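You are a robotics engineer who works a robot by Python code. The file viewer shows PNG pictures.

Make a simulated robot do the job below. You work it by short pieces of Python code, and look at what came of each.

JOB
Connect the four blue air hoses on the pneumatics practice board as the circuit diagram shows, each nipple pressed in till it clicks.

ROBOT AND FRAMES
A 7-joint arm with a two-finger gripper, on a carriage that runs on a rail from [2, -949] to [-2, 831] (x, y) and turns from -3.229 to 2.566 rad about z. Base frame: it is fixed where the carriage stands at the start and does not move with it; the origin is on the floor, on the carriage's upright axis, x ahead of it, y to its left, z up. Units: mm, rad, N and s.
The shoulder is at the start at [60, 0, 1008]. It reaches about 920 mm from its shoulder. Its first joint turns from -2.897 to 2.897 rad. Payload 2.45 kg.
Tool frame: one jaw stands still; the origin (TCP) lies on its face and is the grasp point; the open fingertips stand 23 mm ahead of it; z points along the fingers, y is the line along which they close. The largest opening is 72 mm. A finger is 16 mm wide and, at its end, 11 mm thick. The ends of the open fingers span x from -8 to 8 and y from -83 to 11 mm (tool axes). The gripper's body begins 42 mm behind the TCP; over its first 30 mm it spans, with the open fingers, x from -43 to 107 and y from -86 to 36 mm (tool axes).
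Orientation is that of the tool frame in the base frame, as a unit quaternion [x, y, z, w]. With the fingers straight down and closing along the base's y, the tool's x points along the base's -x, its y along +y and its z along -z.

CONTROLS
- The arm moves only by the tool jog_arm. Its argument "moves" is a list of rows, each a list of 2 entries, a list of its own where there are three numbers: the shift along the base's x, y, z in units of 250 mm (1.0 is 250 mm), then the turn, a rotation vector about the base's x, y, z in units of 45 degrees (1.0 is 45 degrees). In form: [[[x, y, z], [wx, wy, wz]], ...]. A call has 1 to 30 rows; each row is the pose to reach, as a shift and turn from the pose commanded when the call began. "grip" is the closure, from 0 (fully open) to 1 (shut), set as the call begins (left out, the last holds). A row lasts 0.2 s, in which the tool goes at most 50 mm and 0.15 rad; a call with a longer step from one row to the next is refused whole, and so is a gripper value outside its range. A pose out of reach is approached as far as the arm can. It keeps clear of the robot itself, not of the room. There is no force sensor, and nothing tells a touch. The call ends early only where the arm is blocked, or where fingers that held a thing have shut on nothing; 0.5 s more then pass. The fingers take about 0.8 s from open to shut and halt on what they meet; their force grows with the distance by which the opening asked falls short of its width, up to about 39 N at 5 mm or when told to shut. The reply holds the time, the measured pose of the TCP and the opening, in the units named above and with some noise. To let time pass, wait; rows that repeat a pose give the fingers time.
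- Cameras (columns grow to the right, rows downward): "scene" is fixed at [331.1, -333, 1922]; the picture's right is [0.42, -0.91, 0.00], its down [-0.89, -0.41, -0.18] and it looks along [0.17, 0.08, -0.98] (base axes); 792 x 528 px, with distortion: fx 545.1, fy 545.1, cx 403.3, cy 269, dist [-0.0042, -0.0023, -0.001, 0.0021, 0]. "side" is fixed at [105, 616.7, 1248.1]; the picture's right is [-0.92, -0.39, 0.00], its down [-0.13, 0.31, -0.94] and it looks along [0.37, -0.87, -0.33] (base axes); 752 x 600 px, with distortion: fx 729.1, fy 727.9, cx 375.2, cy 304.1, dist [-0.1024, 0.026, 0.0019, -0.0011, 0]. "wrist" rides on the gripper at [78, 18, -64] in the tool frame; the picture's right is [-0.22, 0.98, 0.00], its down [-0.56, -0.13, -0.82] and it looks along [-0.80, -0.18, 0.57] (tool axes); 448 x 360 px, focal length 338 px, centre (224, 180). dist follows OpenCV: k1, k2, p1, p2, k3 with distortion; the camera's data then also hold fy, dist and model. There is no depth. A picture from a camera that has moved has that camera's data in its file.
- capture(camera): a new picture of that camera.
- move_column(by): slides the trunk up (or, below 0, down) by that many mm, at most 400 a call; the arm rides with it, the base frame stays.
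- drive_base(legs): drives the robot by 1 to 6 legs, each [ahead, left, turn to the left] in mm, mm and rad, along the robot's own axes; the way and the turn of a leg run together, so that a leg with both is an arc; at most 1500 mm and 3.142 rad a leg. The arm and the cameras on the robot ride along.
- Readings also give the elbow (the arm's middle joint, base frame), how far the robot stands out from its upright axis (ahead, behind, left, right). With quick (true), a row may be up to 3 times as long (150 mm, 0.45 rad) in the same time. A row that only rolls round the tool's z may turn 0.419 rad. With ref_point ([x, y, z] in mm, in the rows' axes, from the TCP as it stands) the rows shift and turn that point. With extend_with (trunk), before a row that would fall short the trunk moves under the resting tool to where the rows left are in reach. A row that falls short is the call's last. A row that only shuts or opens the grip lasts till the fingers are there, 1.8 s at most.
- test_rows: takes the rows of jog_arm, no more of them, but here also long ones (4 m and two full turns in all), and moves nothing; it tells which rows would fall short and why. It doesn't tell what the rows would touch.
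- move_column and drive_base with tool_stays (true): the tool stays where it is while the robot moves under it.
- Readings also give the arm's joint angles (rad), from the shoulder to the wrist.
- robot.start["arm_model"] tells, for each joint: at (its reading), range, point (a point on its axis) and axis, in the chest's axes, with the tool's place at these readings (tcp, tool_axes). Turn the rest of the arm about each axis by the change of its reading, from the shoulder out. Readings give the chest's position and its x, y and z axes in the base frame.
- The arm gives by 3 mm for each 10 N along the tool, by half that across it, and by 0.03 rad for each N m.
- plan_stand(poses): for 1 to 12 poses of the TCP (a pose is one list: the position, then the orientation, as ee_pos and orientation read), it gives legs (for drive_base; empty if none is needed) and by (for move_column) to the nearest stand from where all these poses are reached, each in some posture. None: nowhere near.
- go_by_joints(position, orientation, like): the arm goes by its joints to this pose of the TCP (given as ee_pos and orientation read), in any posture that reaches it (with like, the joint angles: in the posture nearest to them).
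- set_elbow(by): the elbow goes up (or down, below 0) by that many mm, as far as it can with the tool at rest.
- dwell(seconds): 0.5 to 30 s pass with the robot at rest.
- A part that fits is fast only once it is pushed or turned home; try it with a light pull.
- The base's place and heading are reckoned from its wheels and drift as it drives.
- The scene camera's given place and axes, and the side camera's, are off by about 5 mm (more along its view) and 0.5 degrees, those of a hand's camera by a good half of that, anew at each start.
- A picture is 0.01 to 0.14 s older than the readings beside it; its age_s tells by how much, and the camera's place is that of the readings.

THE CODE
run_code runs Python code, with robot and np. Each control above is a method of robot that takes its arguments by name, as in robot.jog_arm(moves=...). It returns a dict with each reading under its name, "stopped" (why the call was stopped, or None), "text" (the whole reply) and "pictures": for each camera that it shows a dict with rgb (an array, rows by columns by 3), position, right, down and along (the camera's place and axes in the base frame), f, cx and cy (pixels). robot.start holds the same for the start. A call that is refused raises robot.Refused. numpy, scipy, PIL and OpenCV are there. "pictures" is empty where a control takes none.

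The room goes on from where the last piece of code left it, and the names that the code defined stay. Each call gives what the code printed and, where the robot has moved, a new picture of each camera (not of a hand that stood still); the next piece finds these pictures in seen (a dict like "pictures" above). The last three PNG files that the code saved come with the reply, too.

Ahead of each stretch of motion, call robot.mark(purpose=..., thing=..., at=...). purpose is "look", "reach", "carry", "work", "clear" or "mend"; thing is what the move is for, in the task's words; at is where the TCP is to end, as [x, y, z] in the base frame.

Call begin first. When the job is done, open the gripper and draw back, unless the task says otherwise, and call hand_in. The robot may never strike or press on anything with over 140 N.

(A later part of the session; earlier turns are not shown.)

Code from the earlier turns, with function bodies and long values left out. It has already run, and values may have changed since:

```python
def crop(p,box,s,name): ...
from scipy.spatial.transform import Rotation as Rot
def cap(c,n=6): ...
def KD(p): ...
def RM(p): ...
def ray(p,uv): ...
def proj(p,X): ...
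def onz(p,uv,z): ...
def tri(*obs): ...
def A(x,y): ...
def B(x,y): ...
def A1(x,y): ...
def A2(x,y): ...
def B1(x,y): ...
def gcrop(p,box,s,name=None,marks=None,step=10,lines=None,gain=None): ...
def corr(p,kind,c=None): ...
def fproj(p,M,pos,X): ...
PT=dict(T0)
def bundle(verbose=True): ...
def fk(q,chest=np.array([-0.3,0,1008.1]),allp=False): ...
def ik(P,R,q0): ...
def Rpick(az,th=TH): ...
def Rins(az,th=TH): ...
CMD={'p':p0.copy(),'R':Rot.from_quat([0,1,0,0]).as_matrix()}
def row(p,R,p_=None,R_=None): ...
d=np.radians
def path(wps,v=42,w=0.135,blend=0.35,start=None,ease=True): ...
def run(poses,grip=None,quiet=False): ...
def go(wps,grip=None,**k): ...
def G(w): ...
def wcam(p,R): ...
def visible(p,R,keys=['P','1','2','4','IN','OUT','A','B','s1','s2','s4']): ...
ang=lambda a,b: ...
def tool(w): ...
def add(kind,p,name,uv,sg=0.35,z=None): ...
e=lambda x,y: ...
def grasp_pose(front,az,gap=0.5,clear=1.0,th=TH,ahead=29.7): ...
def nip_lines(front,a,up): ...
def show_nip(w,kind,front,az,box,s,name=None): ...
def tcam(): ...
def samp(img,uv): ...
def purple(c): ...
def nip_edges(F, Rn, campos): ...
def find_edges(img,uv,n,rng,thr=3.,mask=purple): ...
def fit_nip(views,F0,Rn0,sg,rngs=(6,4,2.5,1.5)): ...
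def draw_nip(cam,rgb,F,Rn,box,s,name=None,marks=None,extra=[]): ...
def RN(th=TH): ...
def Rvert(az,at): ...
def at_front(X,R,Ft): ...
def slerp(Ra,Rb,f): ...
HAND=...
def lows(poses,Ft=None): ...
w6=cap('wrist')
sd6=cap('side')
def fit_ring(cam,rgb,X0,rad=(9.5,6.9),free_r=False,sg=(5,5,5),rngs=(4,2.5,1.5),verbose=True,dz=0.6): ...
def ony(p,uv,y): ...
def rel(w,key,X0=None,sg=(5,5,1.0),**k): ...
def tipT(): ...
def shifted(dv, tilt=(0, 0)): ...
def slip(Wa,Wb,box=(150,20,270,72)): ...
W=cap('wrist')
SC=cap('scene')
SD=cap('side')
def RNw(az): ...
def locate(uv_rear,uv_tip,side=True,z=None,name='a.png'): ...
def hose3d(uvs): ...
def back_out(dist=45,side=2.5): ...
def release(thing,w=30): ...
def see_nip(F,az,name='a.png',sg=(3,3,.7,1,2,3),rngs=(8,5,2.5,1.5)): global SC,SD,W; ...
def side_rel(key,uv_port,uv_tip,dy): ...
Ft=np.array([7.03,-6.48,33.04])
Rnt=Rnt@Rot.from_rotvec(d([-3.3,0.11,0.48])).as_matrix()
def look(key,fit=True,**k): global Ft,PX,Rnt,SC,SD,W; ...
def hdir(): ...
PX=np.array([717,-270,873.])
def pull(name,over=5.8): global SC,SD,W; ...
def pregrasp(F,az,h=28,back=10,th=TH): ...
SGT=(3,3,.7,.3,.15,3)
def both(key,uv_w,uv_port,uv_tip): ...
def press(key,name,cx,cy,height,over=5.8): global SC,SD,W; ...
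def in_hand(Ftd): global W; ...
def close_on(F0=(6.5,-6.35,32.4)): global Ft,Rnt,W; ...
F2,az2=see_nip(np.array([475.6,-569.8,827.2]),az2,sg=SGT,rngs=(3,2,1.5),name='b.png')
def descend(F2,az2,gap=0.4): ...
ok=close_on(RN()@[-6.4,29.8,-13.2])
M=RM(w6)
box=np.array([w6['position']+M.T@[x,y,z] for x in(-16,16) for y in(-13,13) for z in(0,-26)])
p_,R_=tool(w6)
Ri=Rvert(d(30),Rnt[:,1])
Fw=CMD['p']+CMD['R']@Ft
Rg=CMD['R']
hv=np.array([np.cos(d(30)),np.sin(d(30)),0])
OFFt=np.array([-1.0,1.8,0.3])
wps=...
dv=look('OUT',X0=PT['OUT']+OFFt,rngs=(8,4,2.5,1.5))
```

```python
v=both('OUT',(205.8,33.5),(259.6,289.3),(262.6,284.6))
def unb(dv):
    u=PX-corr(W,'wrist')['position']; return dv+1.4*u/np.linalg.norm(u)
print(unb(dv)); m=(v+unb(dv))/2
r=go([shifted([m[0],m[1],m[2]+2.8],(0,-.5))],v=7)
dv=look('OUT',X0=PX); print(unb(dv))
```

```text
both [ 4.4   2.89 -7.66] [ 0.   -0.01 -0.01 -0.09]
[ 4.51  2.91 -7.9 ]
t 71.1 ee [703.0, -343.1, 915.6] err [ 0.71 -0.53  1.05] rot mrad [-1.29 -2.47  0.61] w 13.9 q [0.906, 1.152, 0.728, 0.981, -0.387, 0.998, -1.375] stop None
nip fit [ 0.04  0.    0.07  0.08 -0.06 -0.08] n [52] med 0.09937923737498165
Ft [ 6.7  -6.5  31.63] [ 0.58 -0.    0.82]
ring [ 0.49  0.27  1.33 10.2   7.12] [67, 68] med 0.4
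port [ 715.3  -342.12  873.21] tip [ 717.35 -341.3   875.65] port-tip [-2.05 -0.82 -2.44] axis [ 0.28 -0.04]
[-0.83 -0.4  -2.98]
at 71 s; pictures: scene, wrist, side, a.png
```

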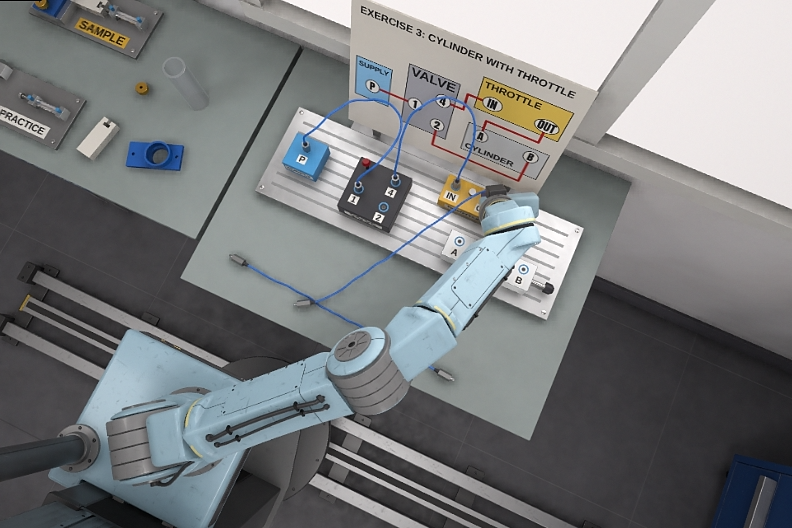

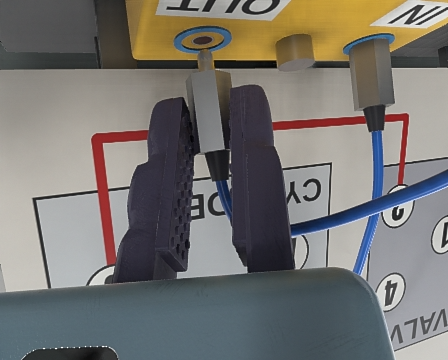

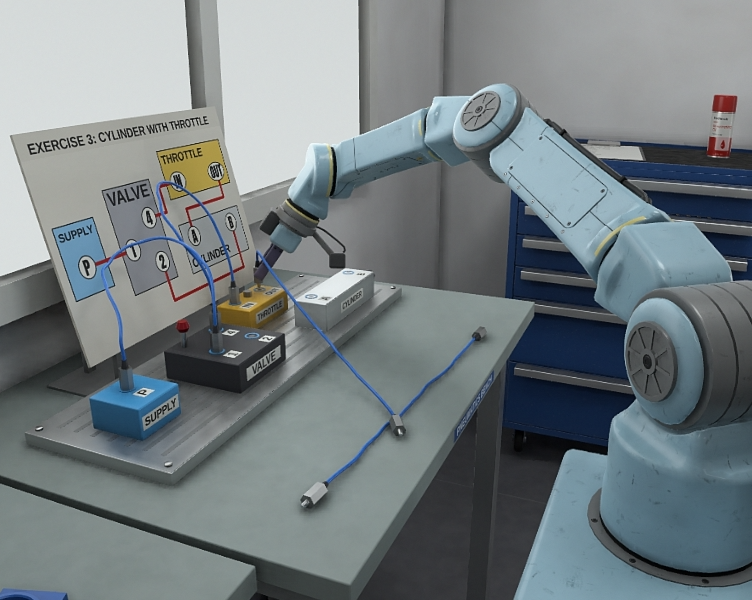

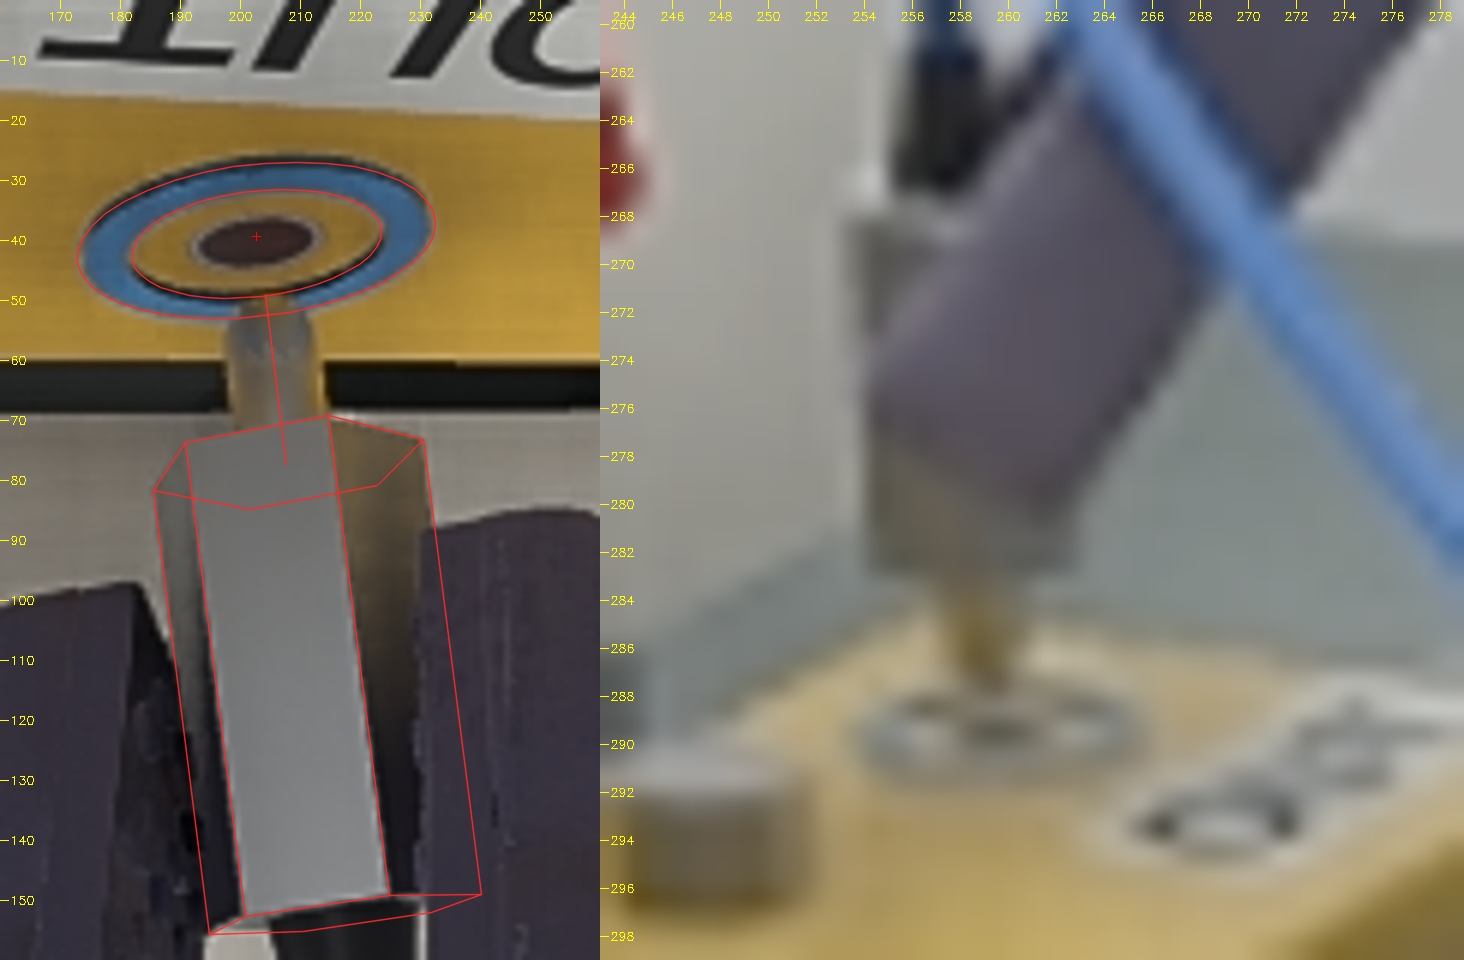

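```python
if press('OUT','throttle OUT',-.5,-.4,2.8): pull('throttle OUT')
gcrop(SC,(275,275,355,330),14,'b.png',step=5); gcrop(SD,(365,395,430,450),16,'c.png',step=5)
```

```text
t 72.6 ee [702.4, -344.0, 902.1] err [-0.43 -1.63  6.15] rot mrad [ -1.   -10.92  -0.11] w 13.9 q [0.911, 1.169, 0.731, 0.993, -0.379, 0.965, -1.379] stop None
depth 10.649507967827116
t 73.2 ee [702.7, -344.0, 902.2] err [ 0.91 -1.03 -2.15] rot mrad [-1.38 -4.47  2.29] w 14.4 q [0.909, 1.168, 0.726, 0.991, -0.382, 0.974, -1.377] stop None
shift of block, of nipple in the hand picture (mm): [(array([-0.02, -0.18]), 0.99), (array([-0.02,  0.05]), 1.0)]
at 73 s; pictures: scene, wrist, side, a.png, b.png, c.png
```

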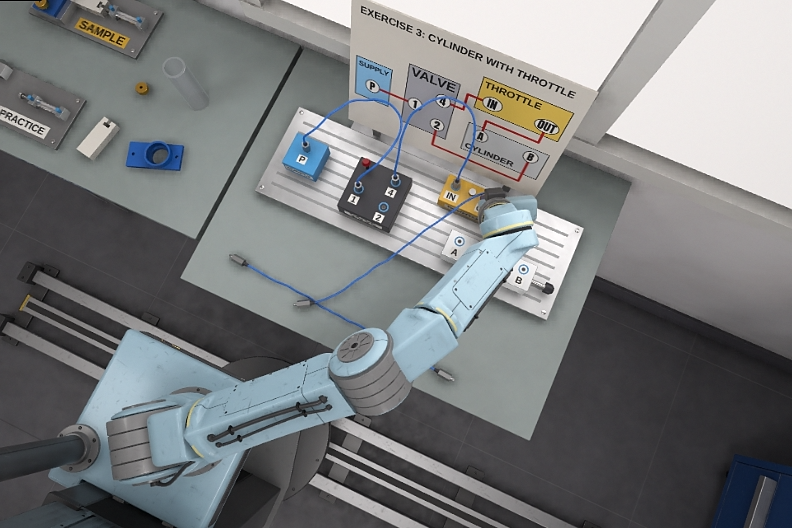

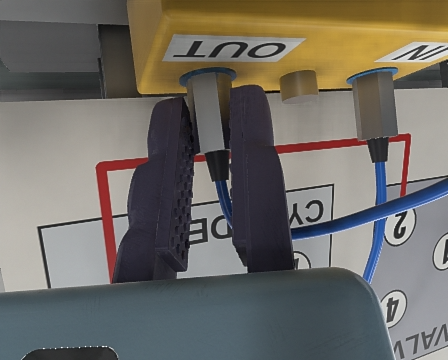

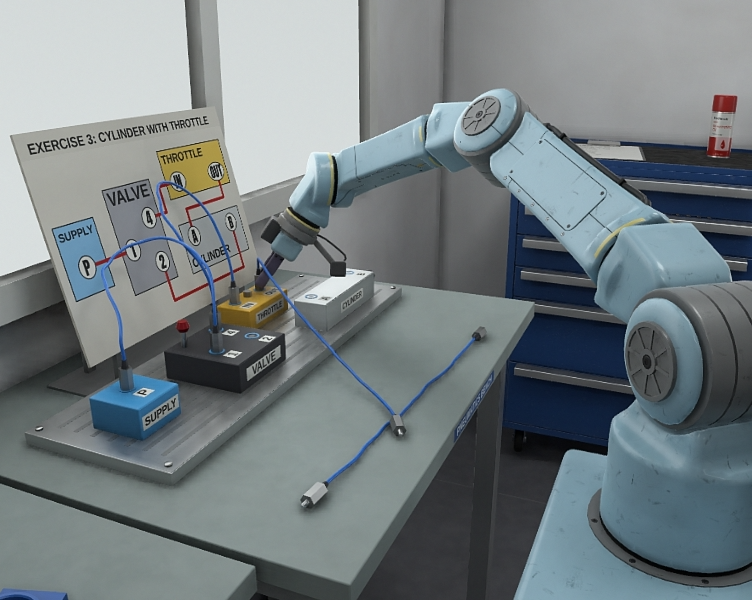

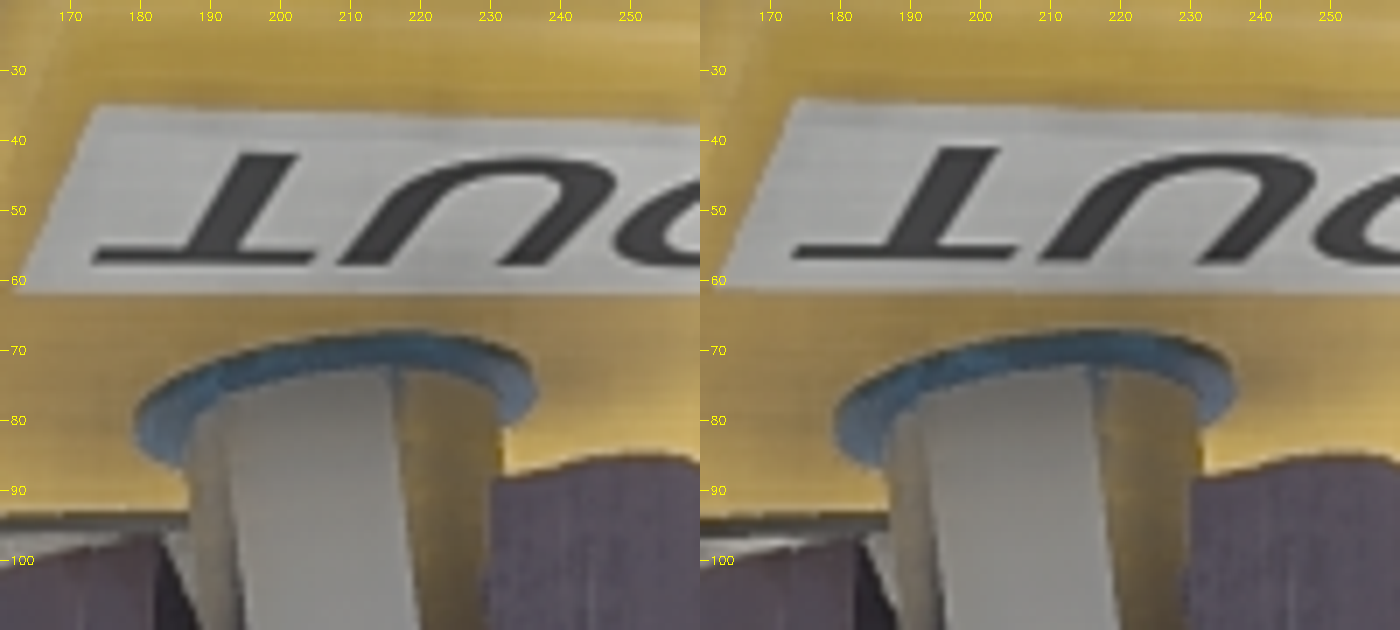

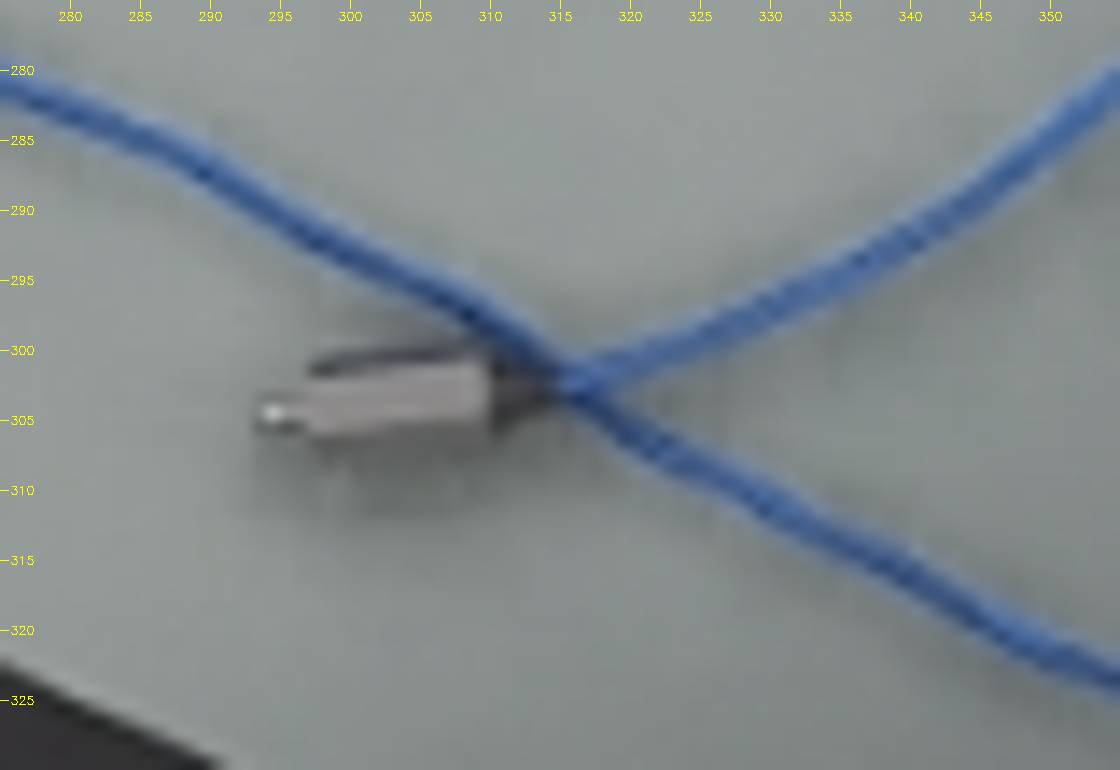

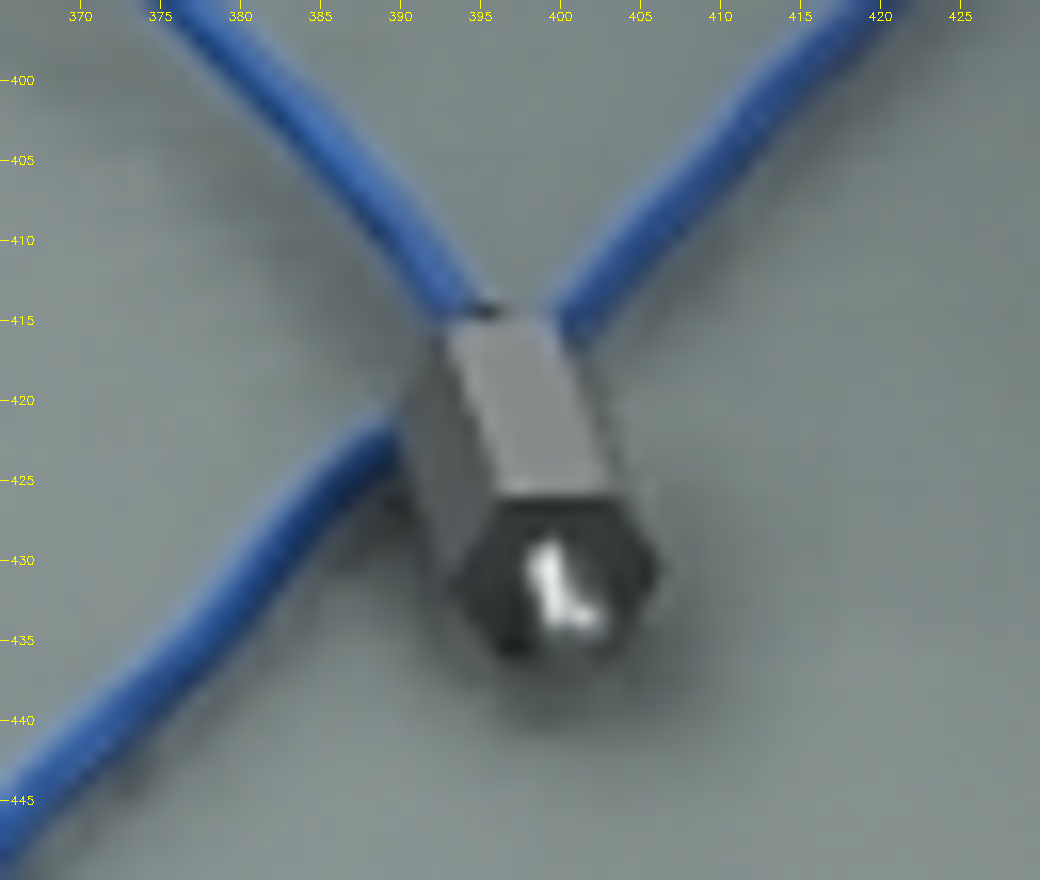

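```python
F,az=locate((315,302.3),(293,304.8),name='b.png')
release('third hose nipple in throttle OUT',w=22)
pre=pregrasp(F,az,h=30,back=32); pre=(pre[0]-3*pre[1][:,1],pre[1])
wps=[back_out(50,1.5)+(25,),(np.array([580,-310,965.]),slerp(CMD['R'],pre[1],.3)),(pre[0]+[35,-42,35],slerp(CMD['R'],pre[1],.88)),pre]
pp=path(wps); lows(pp[2::2]); t=robot.test_rows(moves=[row(*s) for s in pp])['text']; print(t)
robot.mark(purpose='reach',thing='other nipple of the third blue hose',at=grasp_pose(F,az)[0].tolist())
if 'every row' in t:
    r=go(wps)
    F2,az2=see_nip(F,az,sg=(3,3,.7,.5,1.5,3),rngs=(6,4,2.5,1.5))
```

```text
len 45.114922123163254 [368.87 -76.84 827.  ] 121.20202759519917
nip fit [ 0.05  0.29 -0.47  0.03 -0.46 -0.62] n [67, 67] med 0.08571187522037822
[368.77 -76.57 826.53] 120.57857454011427
t 74.0 ee [701.4, -342.2, 902.4] err [-0.76 -0.6   0.55] rot mrad [ 0.55 -1.98  1.19] w 22.0 q [0.908, 1.166, 0.724, 0.993, -0.382, 0.974, -1.375] stop None
[ 666. -350.  945.] {'ftip': [684, -373, 920], 'body': [668, -446, 964], 'box': [685, -365, 1008], 'cam': [572, -394, 942]}
[ 626. -331.  954.] {'ftip': [635, -355, 925], 'body': [617, -428, 969], 'box': [655, -353, 1011], 'cam': [528, -362, 969]}
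[ 586. -312.  963.] {'ftip': [586, -335, 932], 'body': [565, -408, 975], 'box': [622, -342, 1012], 'cam': [489, -330, 996]}
[ 555. -284.  954.] {'ftip': [561, -305, 923], 'body': [570, -380, 966], 'box': [595, -322, 993], 'cam': [465, -289, 1006]}
[ 525. -253.  941.] {'ftip': [521, -273, 909], 'body': [528, -351, 946], 'box': [566, -299, 969], 'cam': [448, -249, 1011]}
[ 496. -222.  929.] {'ftip': [483, -239, 897], 'body': [484, -320, 929], 'box': [534, -275, 946], 'cam': [436, -212, 1012]}
[ 467. -191.  916.] {'ftip': [445, -204, 887], 'body': [440, -286, 915], 'box': [499, -250, 923], 'cam': [427, -179, 1011]}
[ 436. -157.  898.] {'ftip': [407, -165, 873], 'body': [395, -247, 899], 'box': [459, -221, 896], 'cam': [446, -131, 997]}
[ 408. -125.  871.] {'ftip': [411, -107, 851], 'body': [464, -148, 875], 'box': [424, -190, 863], 'cam': [437, -104, 968]}
every row is in reach
t 78.3 ee [406.3, -125.4, 868.0] err [-2.1  -0.59 -2.75] rot mrad [-2.28  1.63 -1.82] w 22.0 q [0.7, 0.84, 0.22, 1.894, -0.148, 1.532, -0.105] stop None
nip fit [ 0.35  0.2   1.14  0.11 -0.07  0.51] n [85] med 0.10497137185480579
F [368.96 -76.22 827.67] az 121.0905247603092 tool-cmd [-1.54  0.17 -0.27] F in cmd frame [370.5  -76.38 827.94] in tool [-0.21 -8.13 74.48]
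at 78 s; pictures: scene, wrist, side, b.png, a.png
```

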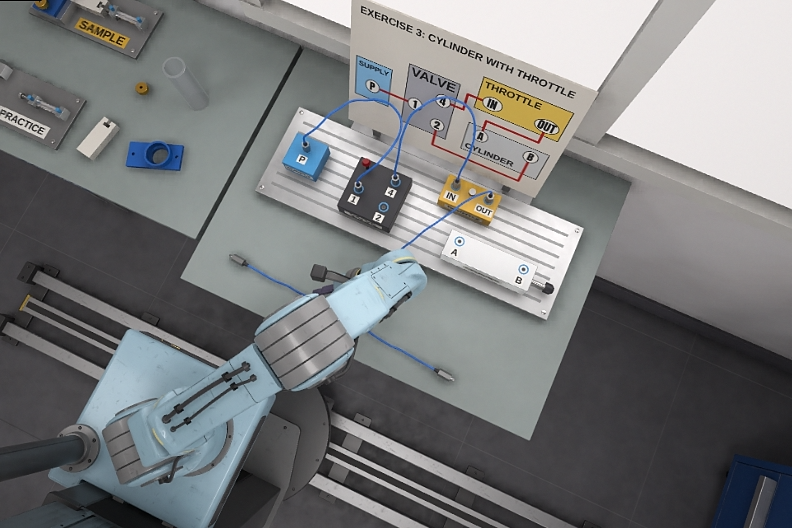

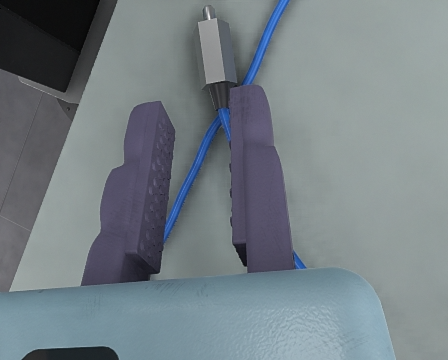

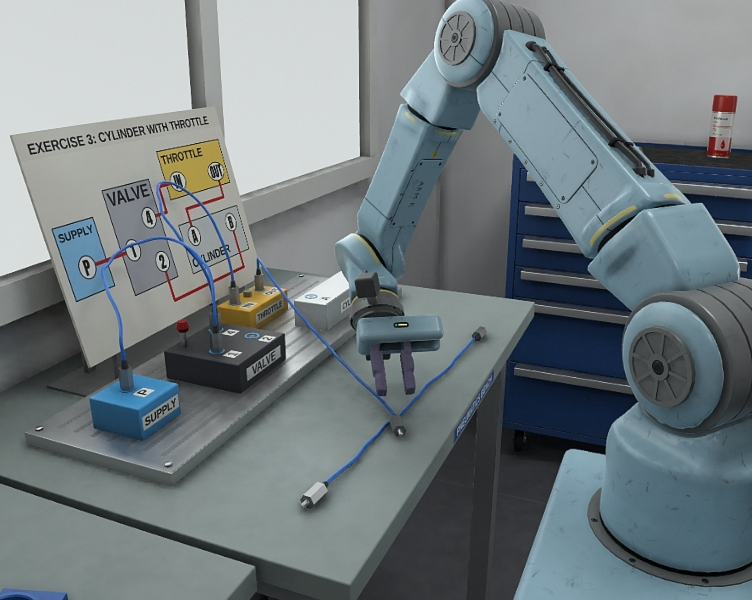

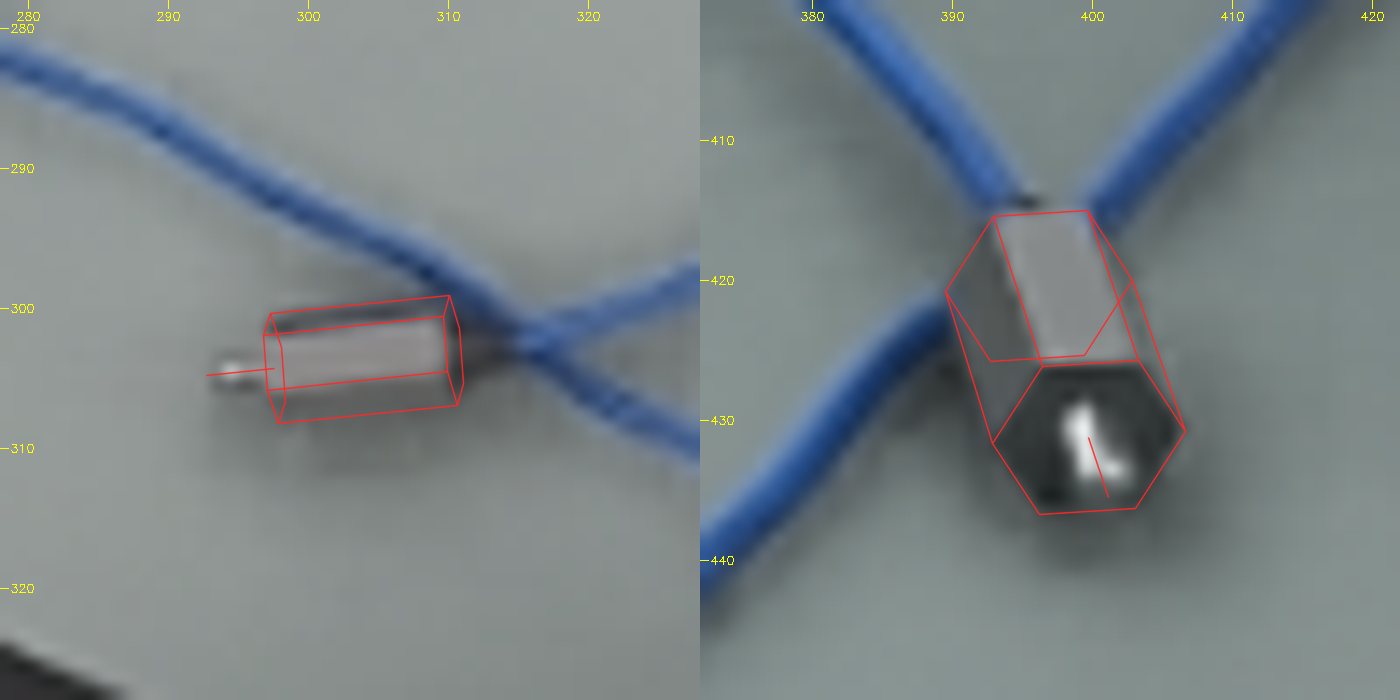

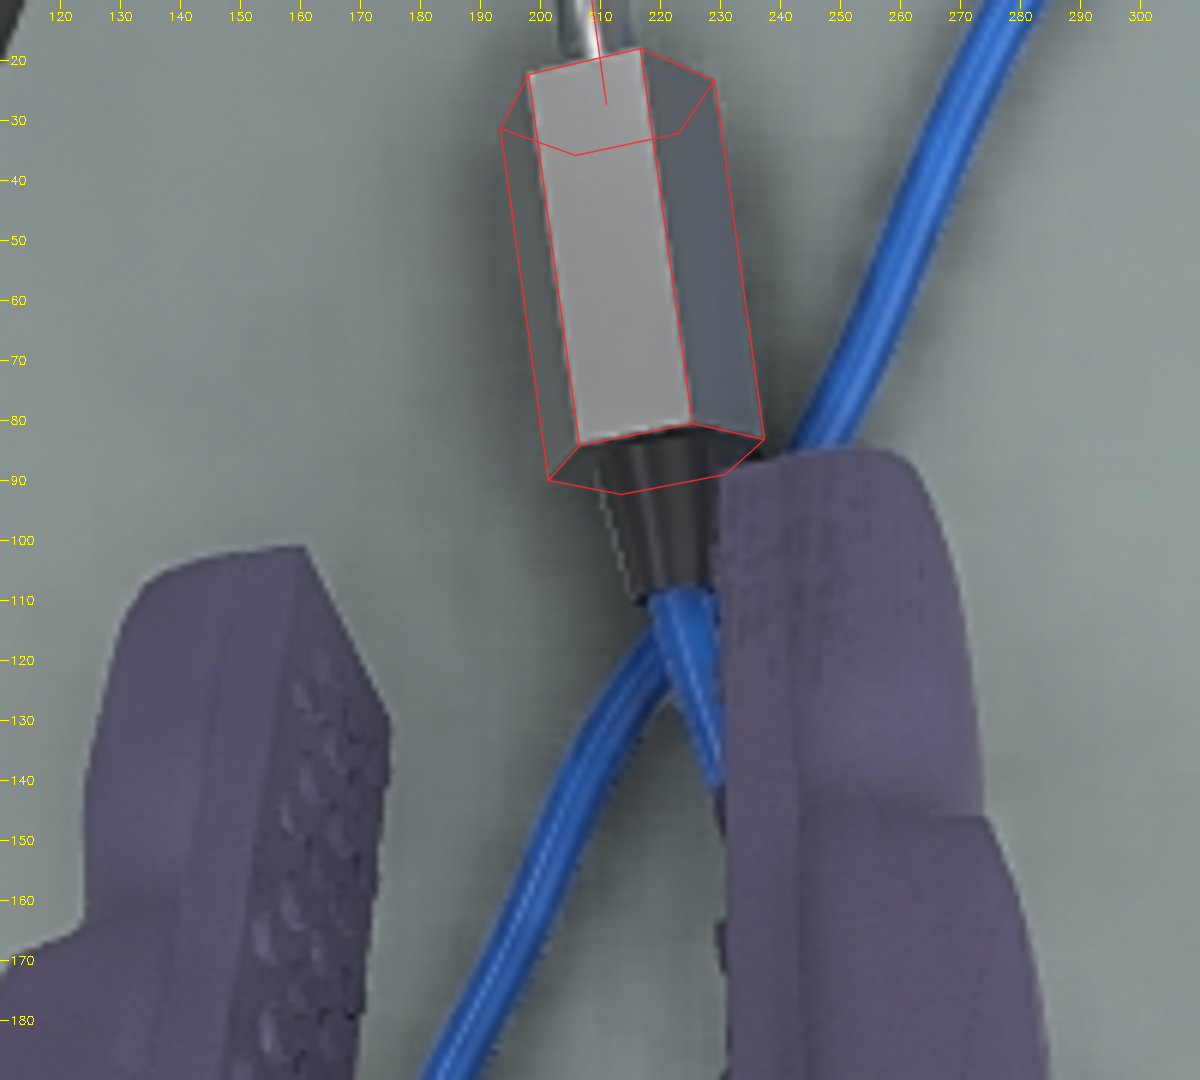

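```python
cw=corr(W,'wrist'); Fm=np.array([368.96,-76.22,827.67])
H=np.array([RNw(az2).T@(onz(cw,uv,Fm[2]-4.7)-Fm) for uv in [(247,84),(255,66),(263,45),(279,10)]]); print(H)
Hs=np.vstack([np.linspace(a,b,30) for a,b in zip(H[:-1],H[1:])])
for ahead in (29.7,27.5,26.5):
  for roll,up in ((0,-13.6),(-4,-14.3),(-6,-14.8)):
    R=Rot.from_rotvec([0,d(roll),0]).as_matrix()@RN().T; p=-R@RN()@[-8.2,ahead,up]; L=(Hs-p)@R
    q=np.abs(L-[0,6.3,0])-[8,5.5,23]; dist=np.linalg.norm(np.maximum(q,0),axis=1)+np.minimum(q.max(1),0)
    q=q+3; d2=np.linalg.norm(np.maximum(q,0),axis=1)+np.minimum(q.max(1),0)-3
    print(ahead,roll,up,'clear box/rounded',round(dist.min()-2.3,1),round(d2.min()-2.3,1),'heights',[round((p+R@[-8,y,23])[2]+7,1) for y in (11,1,-21,-30)])
```

```text
[[ 11.81 -26.    -4.7 ]
 [ 16.37 -18.82  -4.7 ]
 [ 21.07 -10.42  -4.7 ]
 [ 29.92   3.14  -4.7 ]]
29.7 0 -13.6 clear box/rounded -3.3 -2.5 heights [np.float64(0.9), np.float64(0.9), np.float64(0.9), np.float64(0.9)]
29.7 -4 -14.3 clear box/rounded -1.8 -0.6 heights [np.float64(2.9), np.float64(2.2), np.float64(0.7), np.float64(0.0)]
29.7 -6 -14.8 clear box/rounded -0.7 0.5 heights [np.float64(4.1), np.float64(3.0), np.float64(0.7), np.float64(-0.2)]
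27.5 0 -13.6 clear box/rounded -3.1 -2.0 heights [np.float64(0.9), np.float64(0.9), np.float64(0.9), np.float64(0.9)]
27.5 -4 -14.3 clear box/rounded -1.7 -0.3 heights [np.float64(2.9), np.float64(2.2), np.float64(0.7), np.float64(0.0)]
27.5 -6 -14.8 clear box/rounded -0.5 0.7 heights [np.float64(4.1), np.float64(3.0), np.float64(0.7), np.float64(-0.2)]
26.5 0 -13.6 clear box/rounded -2.9 -1.7 heights [np.float64(0.9), np.float64(0.9), np.float64(0.9), np.float64(0.9)]
26.5 -4 -14.3 clear box/rounded -1.6 -0.2 heights [np.float64(2.9), np.float64(2.2), np.float64(0.7), np.float64(0.0)]
26.5 -6 -14.8 clear box/rounded -0.5 0.9 heights [np.float64(4.1), np.float64(3.0), np.float64(0.7), np.float64(-0.2)]
at 78 s; pictures: none, as the robot has not moved
```

```python
Rnw=RNw(az2)@Rot.from_rotvec([0,d(-6),0]).as_matrix(); gR=Rnw@RN().T
Ftd=RN()@[-8.2,27.7,-14.7]; gp=np.array([370.0,-76.3,827.5])-gR@Ftd; av=RNw(az2)[:,1]
r=go([(gp+[0,0,10]+0.6*gR[:,1]-1*av,gR,20),(gp,gR,6)],blend=.2)
Fq,Rq=in_hand(Ftd)
SD=cap('side'); gcrop(SD,(360,385,440,450),14,'b.png',step=5)
```

```text
t 79.5 ee [390.2, -96.1, 843.7] err [0.23 0.5  0.72] rot mrad [-2.58  2.38 -1.39] w 22.2 q [0.714, 0.867, 0.25, 2.005, -0.024, 1.344, -0.162] stop None
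nip fit [-0.47  1.28  0.77  0.06 -0.22  1.96] n [11] med 0.1795671033652748
nipple in tool: side, ahead, up [ -8.67  28.98 -13.93]
at 80 s; pictures: scene, wrist, side, a.png, b.png
```

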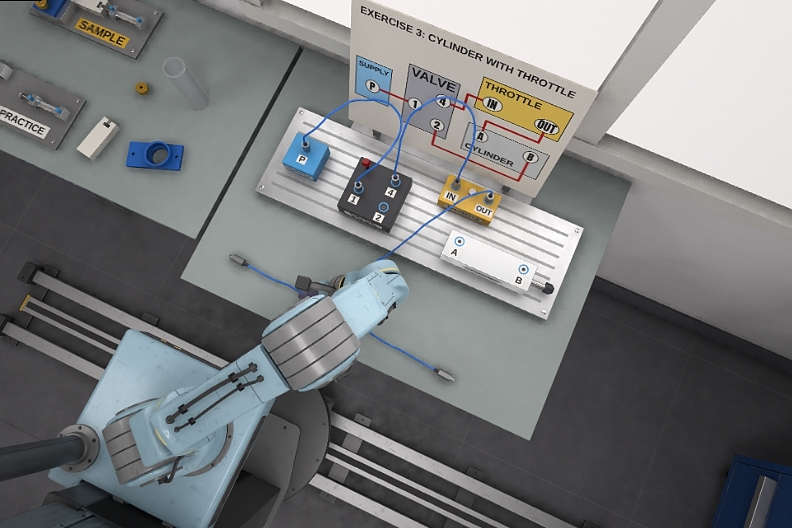

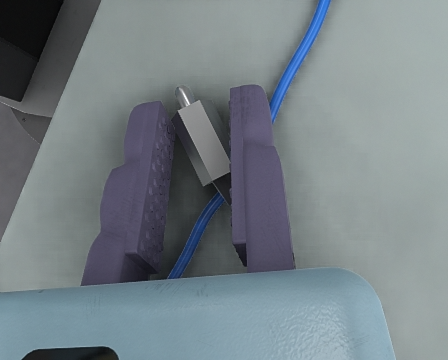

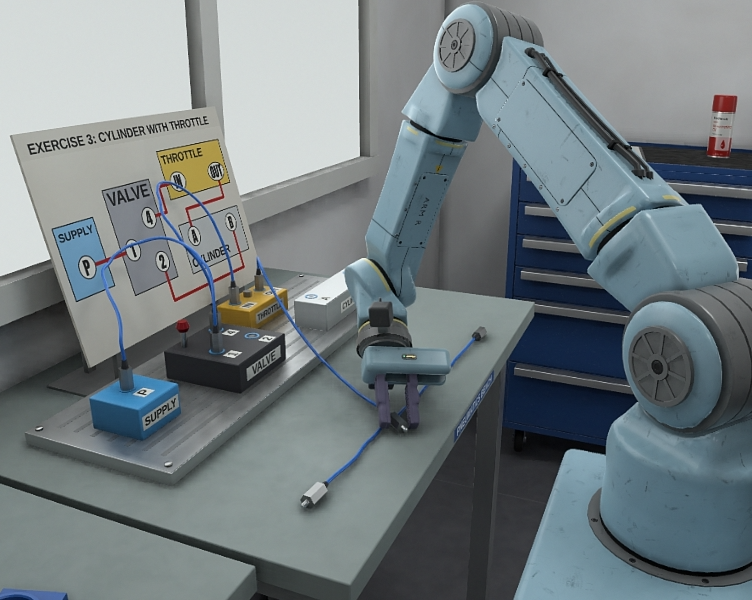

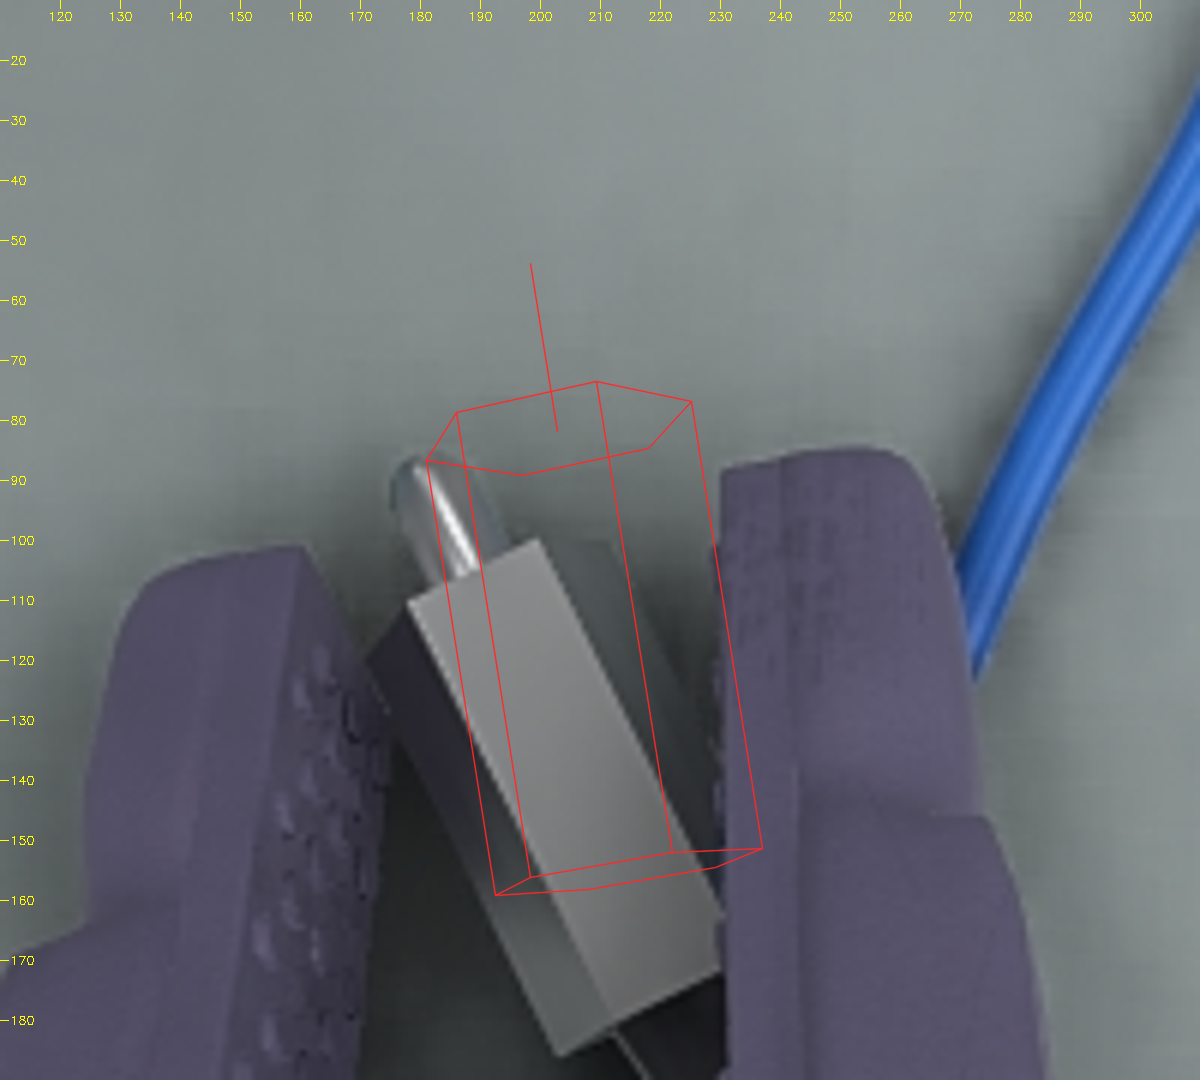

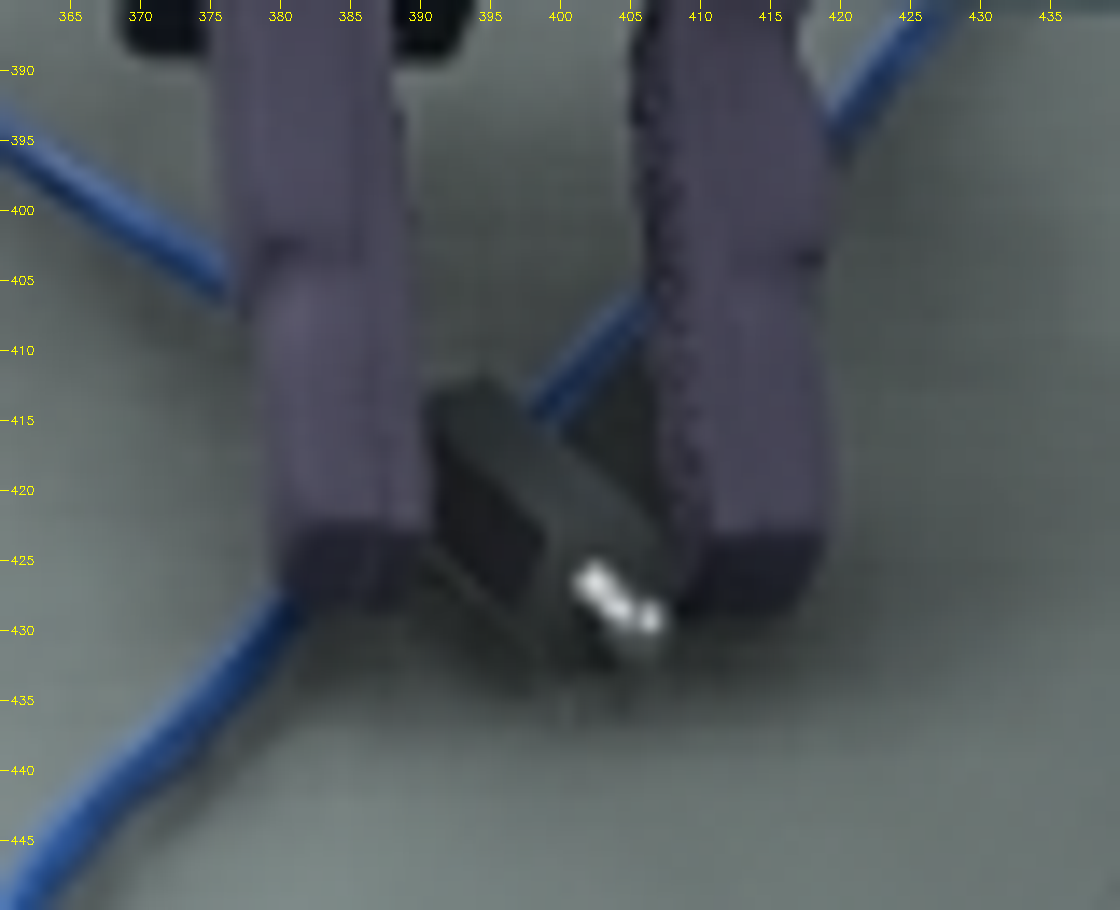

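```python
cw=corr(W,'wrist'); SC=cap('scene')
a_=onz(cw,(188.8,105.3),834.5); b_=onz(cw,(222.5,175),834.5); azn=np.arctan2(*(a_-b_)[[1,0]]); print(a_,np.degrees(azn),np.linalg.norm(a_-b_))
Fm,Rm=fit_nip([(cw,W['rgb'])],[a_[0],a_[1],827.5],RNw(azn),[2,2,1.5,3,4,3],rngs=(3,2,1.5)); print(Fm,Rm,tool(W)[0]-CMD['p'])
draw_nip(cw,W['rgb'],Fm,Rm,(140,20,330,280),4.5,'a.png')
az2=np.arctan2(Rm[1,1],Rm[0,1])
H=np.array([RNw(az2).T@(onz(cw,uv,822.8)-Fm) for uv in [(175,275),(195,235),(218,200),(275,107),(293,68),(318,20)]]); print(H)
hose3d([(390,257),(405,243),(420,230),(440,215),(460,201)])
s=corr(SD,'side')
for uv in [(375,405),(355,391),(335,372),(315,349)]:
    o,dd=ray(s,uv); n=np.array([0.6,0.8,0]); X=o+dd*((np.array([402,-108,0])-o)@n)/(dd@n); print(X)
gcrop(SD,(280,290,460,450),7,'b.png')
```

```text
[369.95 -85.19 834.5 ] 139.69680429175054 25.99117718233017
nip fit [-0.5  -0.12  0.49 -0.64  4.61  0.51] n [64] med 0.08441528691829106
[369.71 -85.65 827.99] [[ 0.64 -0.77  0.04]
 [ 0.77  0.64  0.07]
 [-0.08 -0.01  1.  ]] [0.82 0.53 0.44]
[[-32.92 -50.66  -5.19]
 [-19.55 -40.6   -5.19]
 [ -6.12 -32.77  -5.19]
 [ 27.53 -11.7   -5.19]
 [ 39.53  -2.05  -5.19]
 [ 55.03   9.24  -5.19]]
(390, 257) [[536, -207, 833]]
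(405, 243) [[571, -225, 852]]
(420, 230) [[604, -243, 871]]
(440, 215) []
(460, 201) [[677, -294, 919]]
[ 418.64 -120.48  829.47]
[ 459.93 -151.45  826.51]
[ 505.1  -185.32  830.83]
[ 554.43 -222.32  841.88]
at 80 s; pictures: a.png, b.png
```

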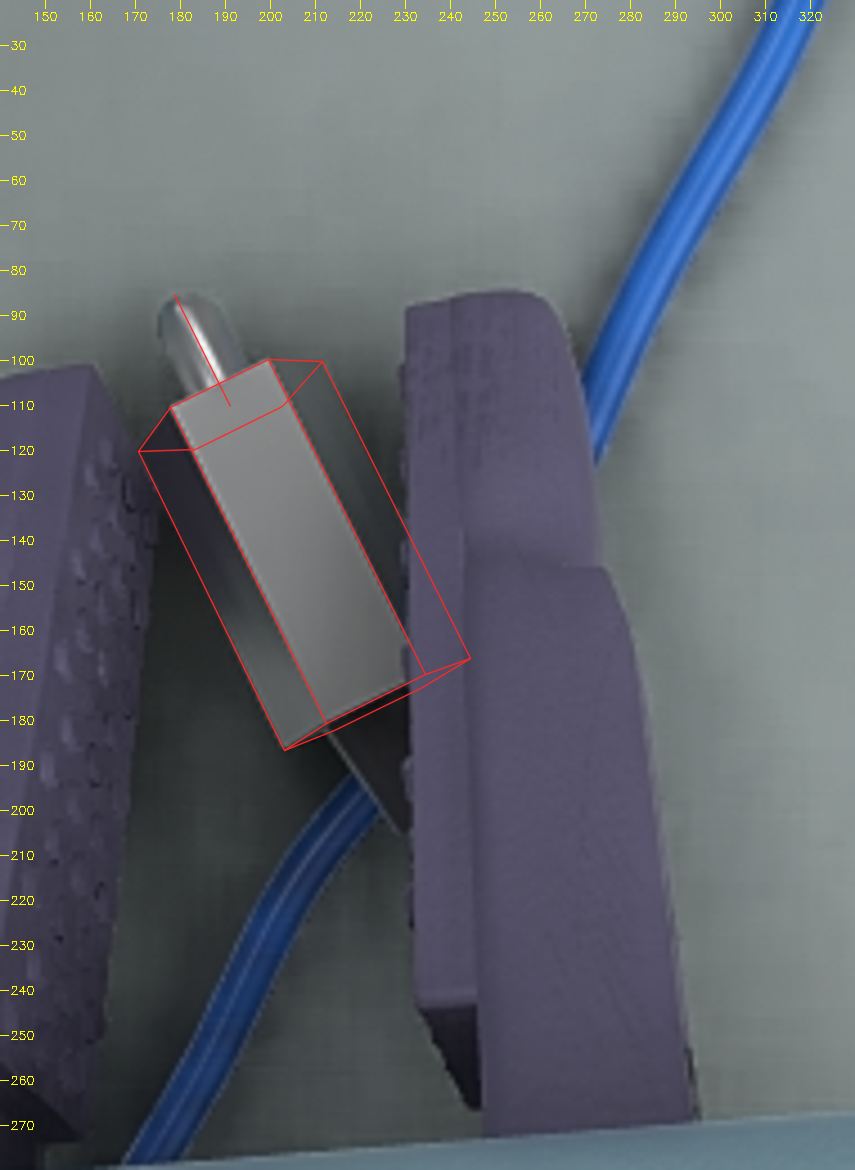

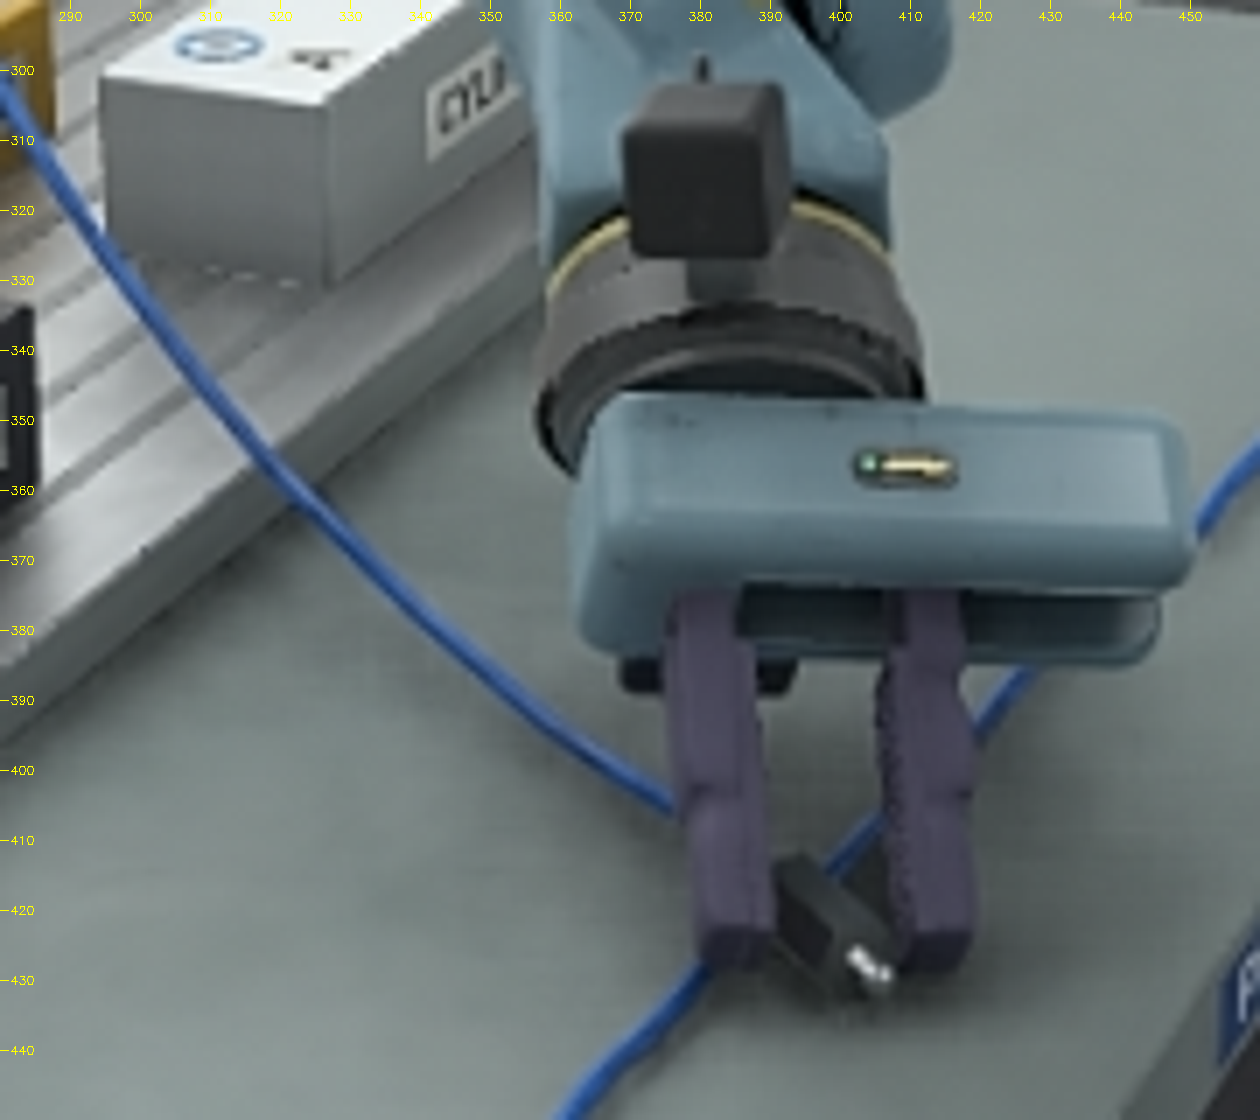

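```python
Hs=np.vstack([np.linspace(a,b,30) for a,b in zip(H[:-1],H[1:])])
for ahead,roll,up in ((27.5,0,-14.),(27.5,-2,-14.3),(27.5,-4,-14.5)):
    R=Rot.from_rotvec([0,d(roll),0]).as_matrix()@RN().T; p=-R@RN()@[-8.2,ahead,up]; L=(Hs-p)@R
    q=np.abs(L-[0,6.3,0])-[8,5.5,23]; dist=np.linalg.norm(np.maximum(q,0),axis=1)+np.minimum(q.max(1),0)
    q=q+3; d2=np.linalg.norm(np.maximum(q,0),axis=1)+np.minimum(q.max(1),0)-3
    print(ahead,roll,up,round(dist.min()-2.3,1),round(d2.min()-2.3,1))
gR=RNw(az2)@Rot.from_rotvec([0,d(-2),0]).as_matrix()@RN().T
Ftd=RN()@[-8.4,27.7,-14.2]; gp=np.array([369.2,-86.1,827.5])-gR@Ftd
robot.mark(purpose='mend',thing='other nipple of the third blue hose, which shifted',at=gp.tolist())
r=go([((gp+CMD['p'])/2+[0,0,2],slerp(CMD['R'],gR,.5)),(gp,gR)],grip=G(26),w=.085,blend=.1)
Fq,Rq=in_hand(Ftd)
SD=cap('side'); gcrop(SD,(360,385,440,450),14,'b.png',step=5)
```

```text
27.5 0 -14.0 -1.0 -0.2
27.5 -2 -14.3 -0.3 0.5
27.5 -4 -14.5 0.4 1.2
t 81.4 ee [395.2, -99.1, 841.2] err [-0.34 -1.35 -0.78] rot mrad [ 2.75 -0.03 -1.52] w 26.4 q [0.606, 0.906, 0.26, 1.895, -0.33, 1.515, -0.192] stop None
nip fit [-0.29  1.56 -0.33 -0.28  2.49  1.09] n [63] med 0.10300080576404957
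nipple in tool: side, ahead, up [ -8.69  29.26 -14.53]
at 81 s; pictures: scene, wrist, side, a.png, b.png
```

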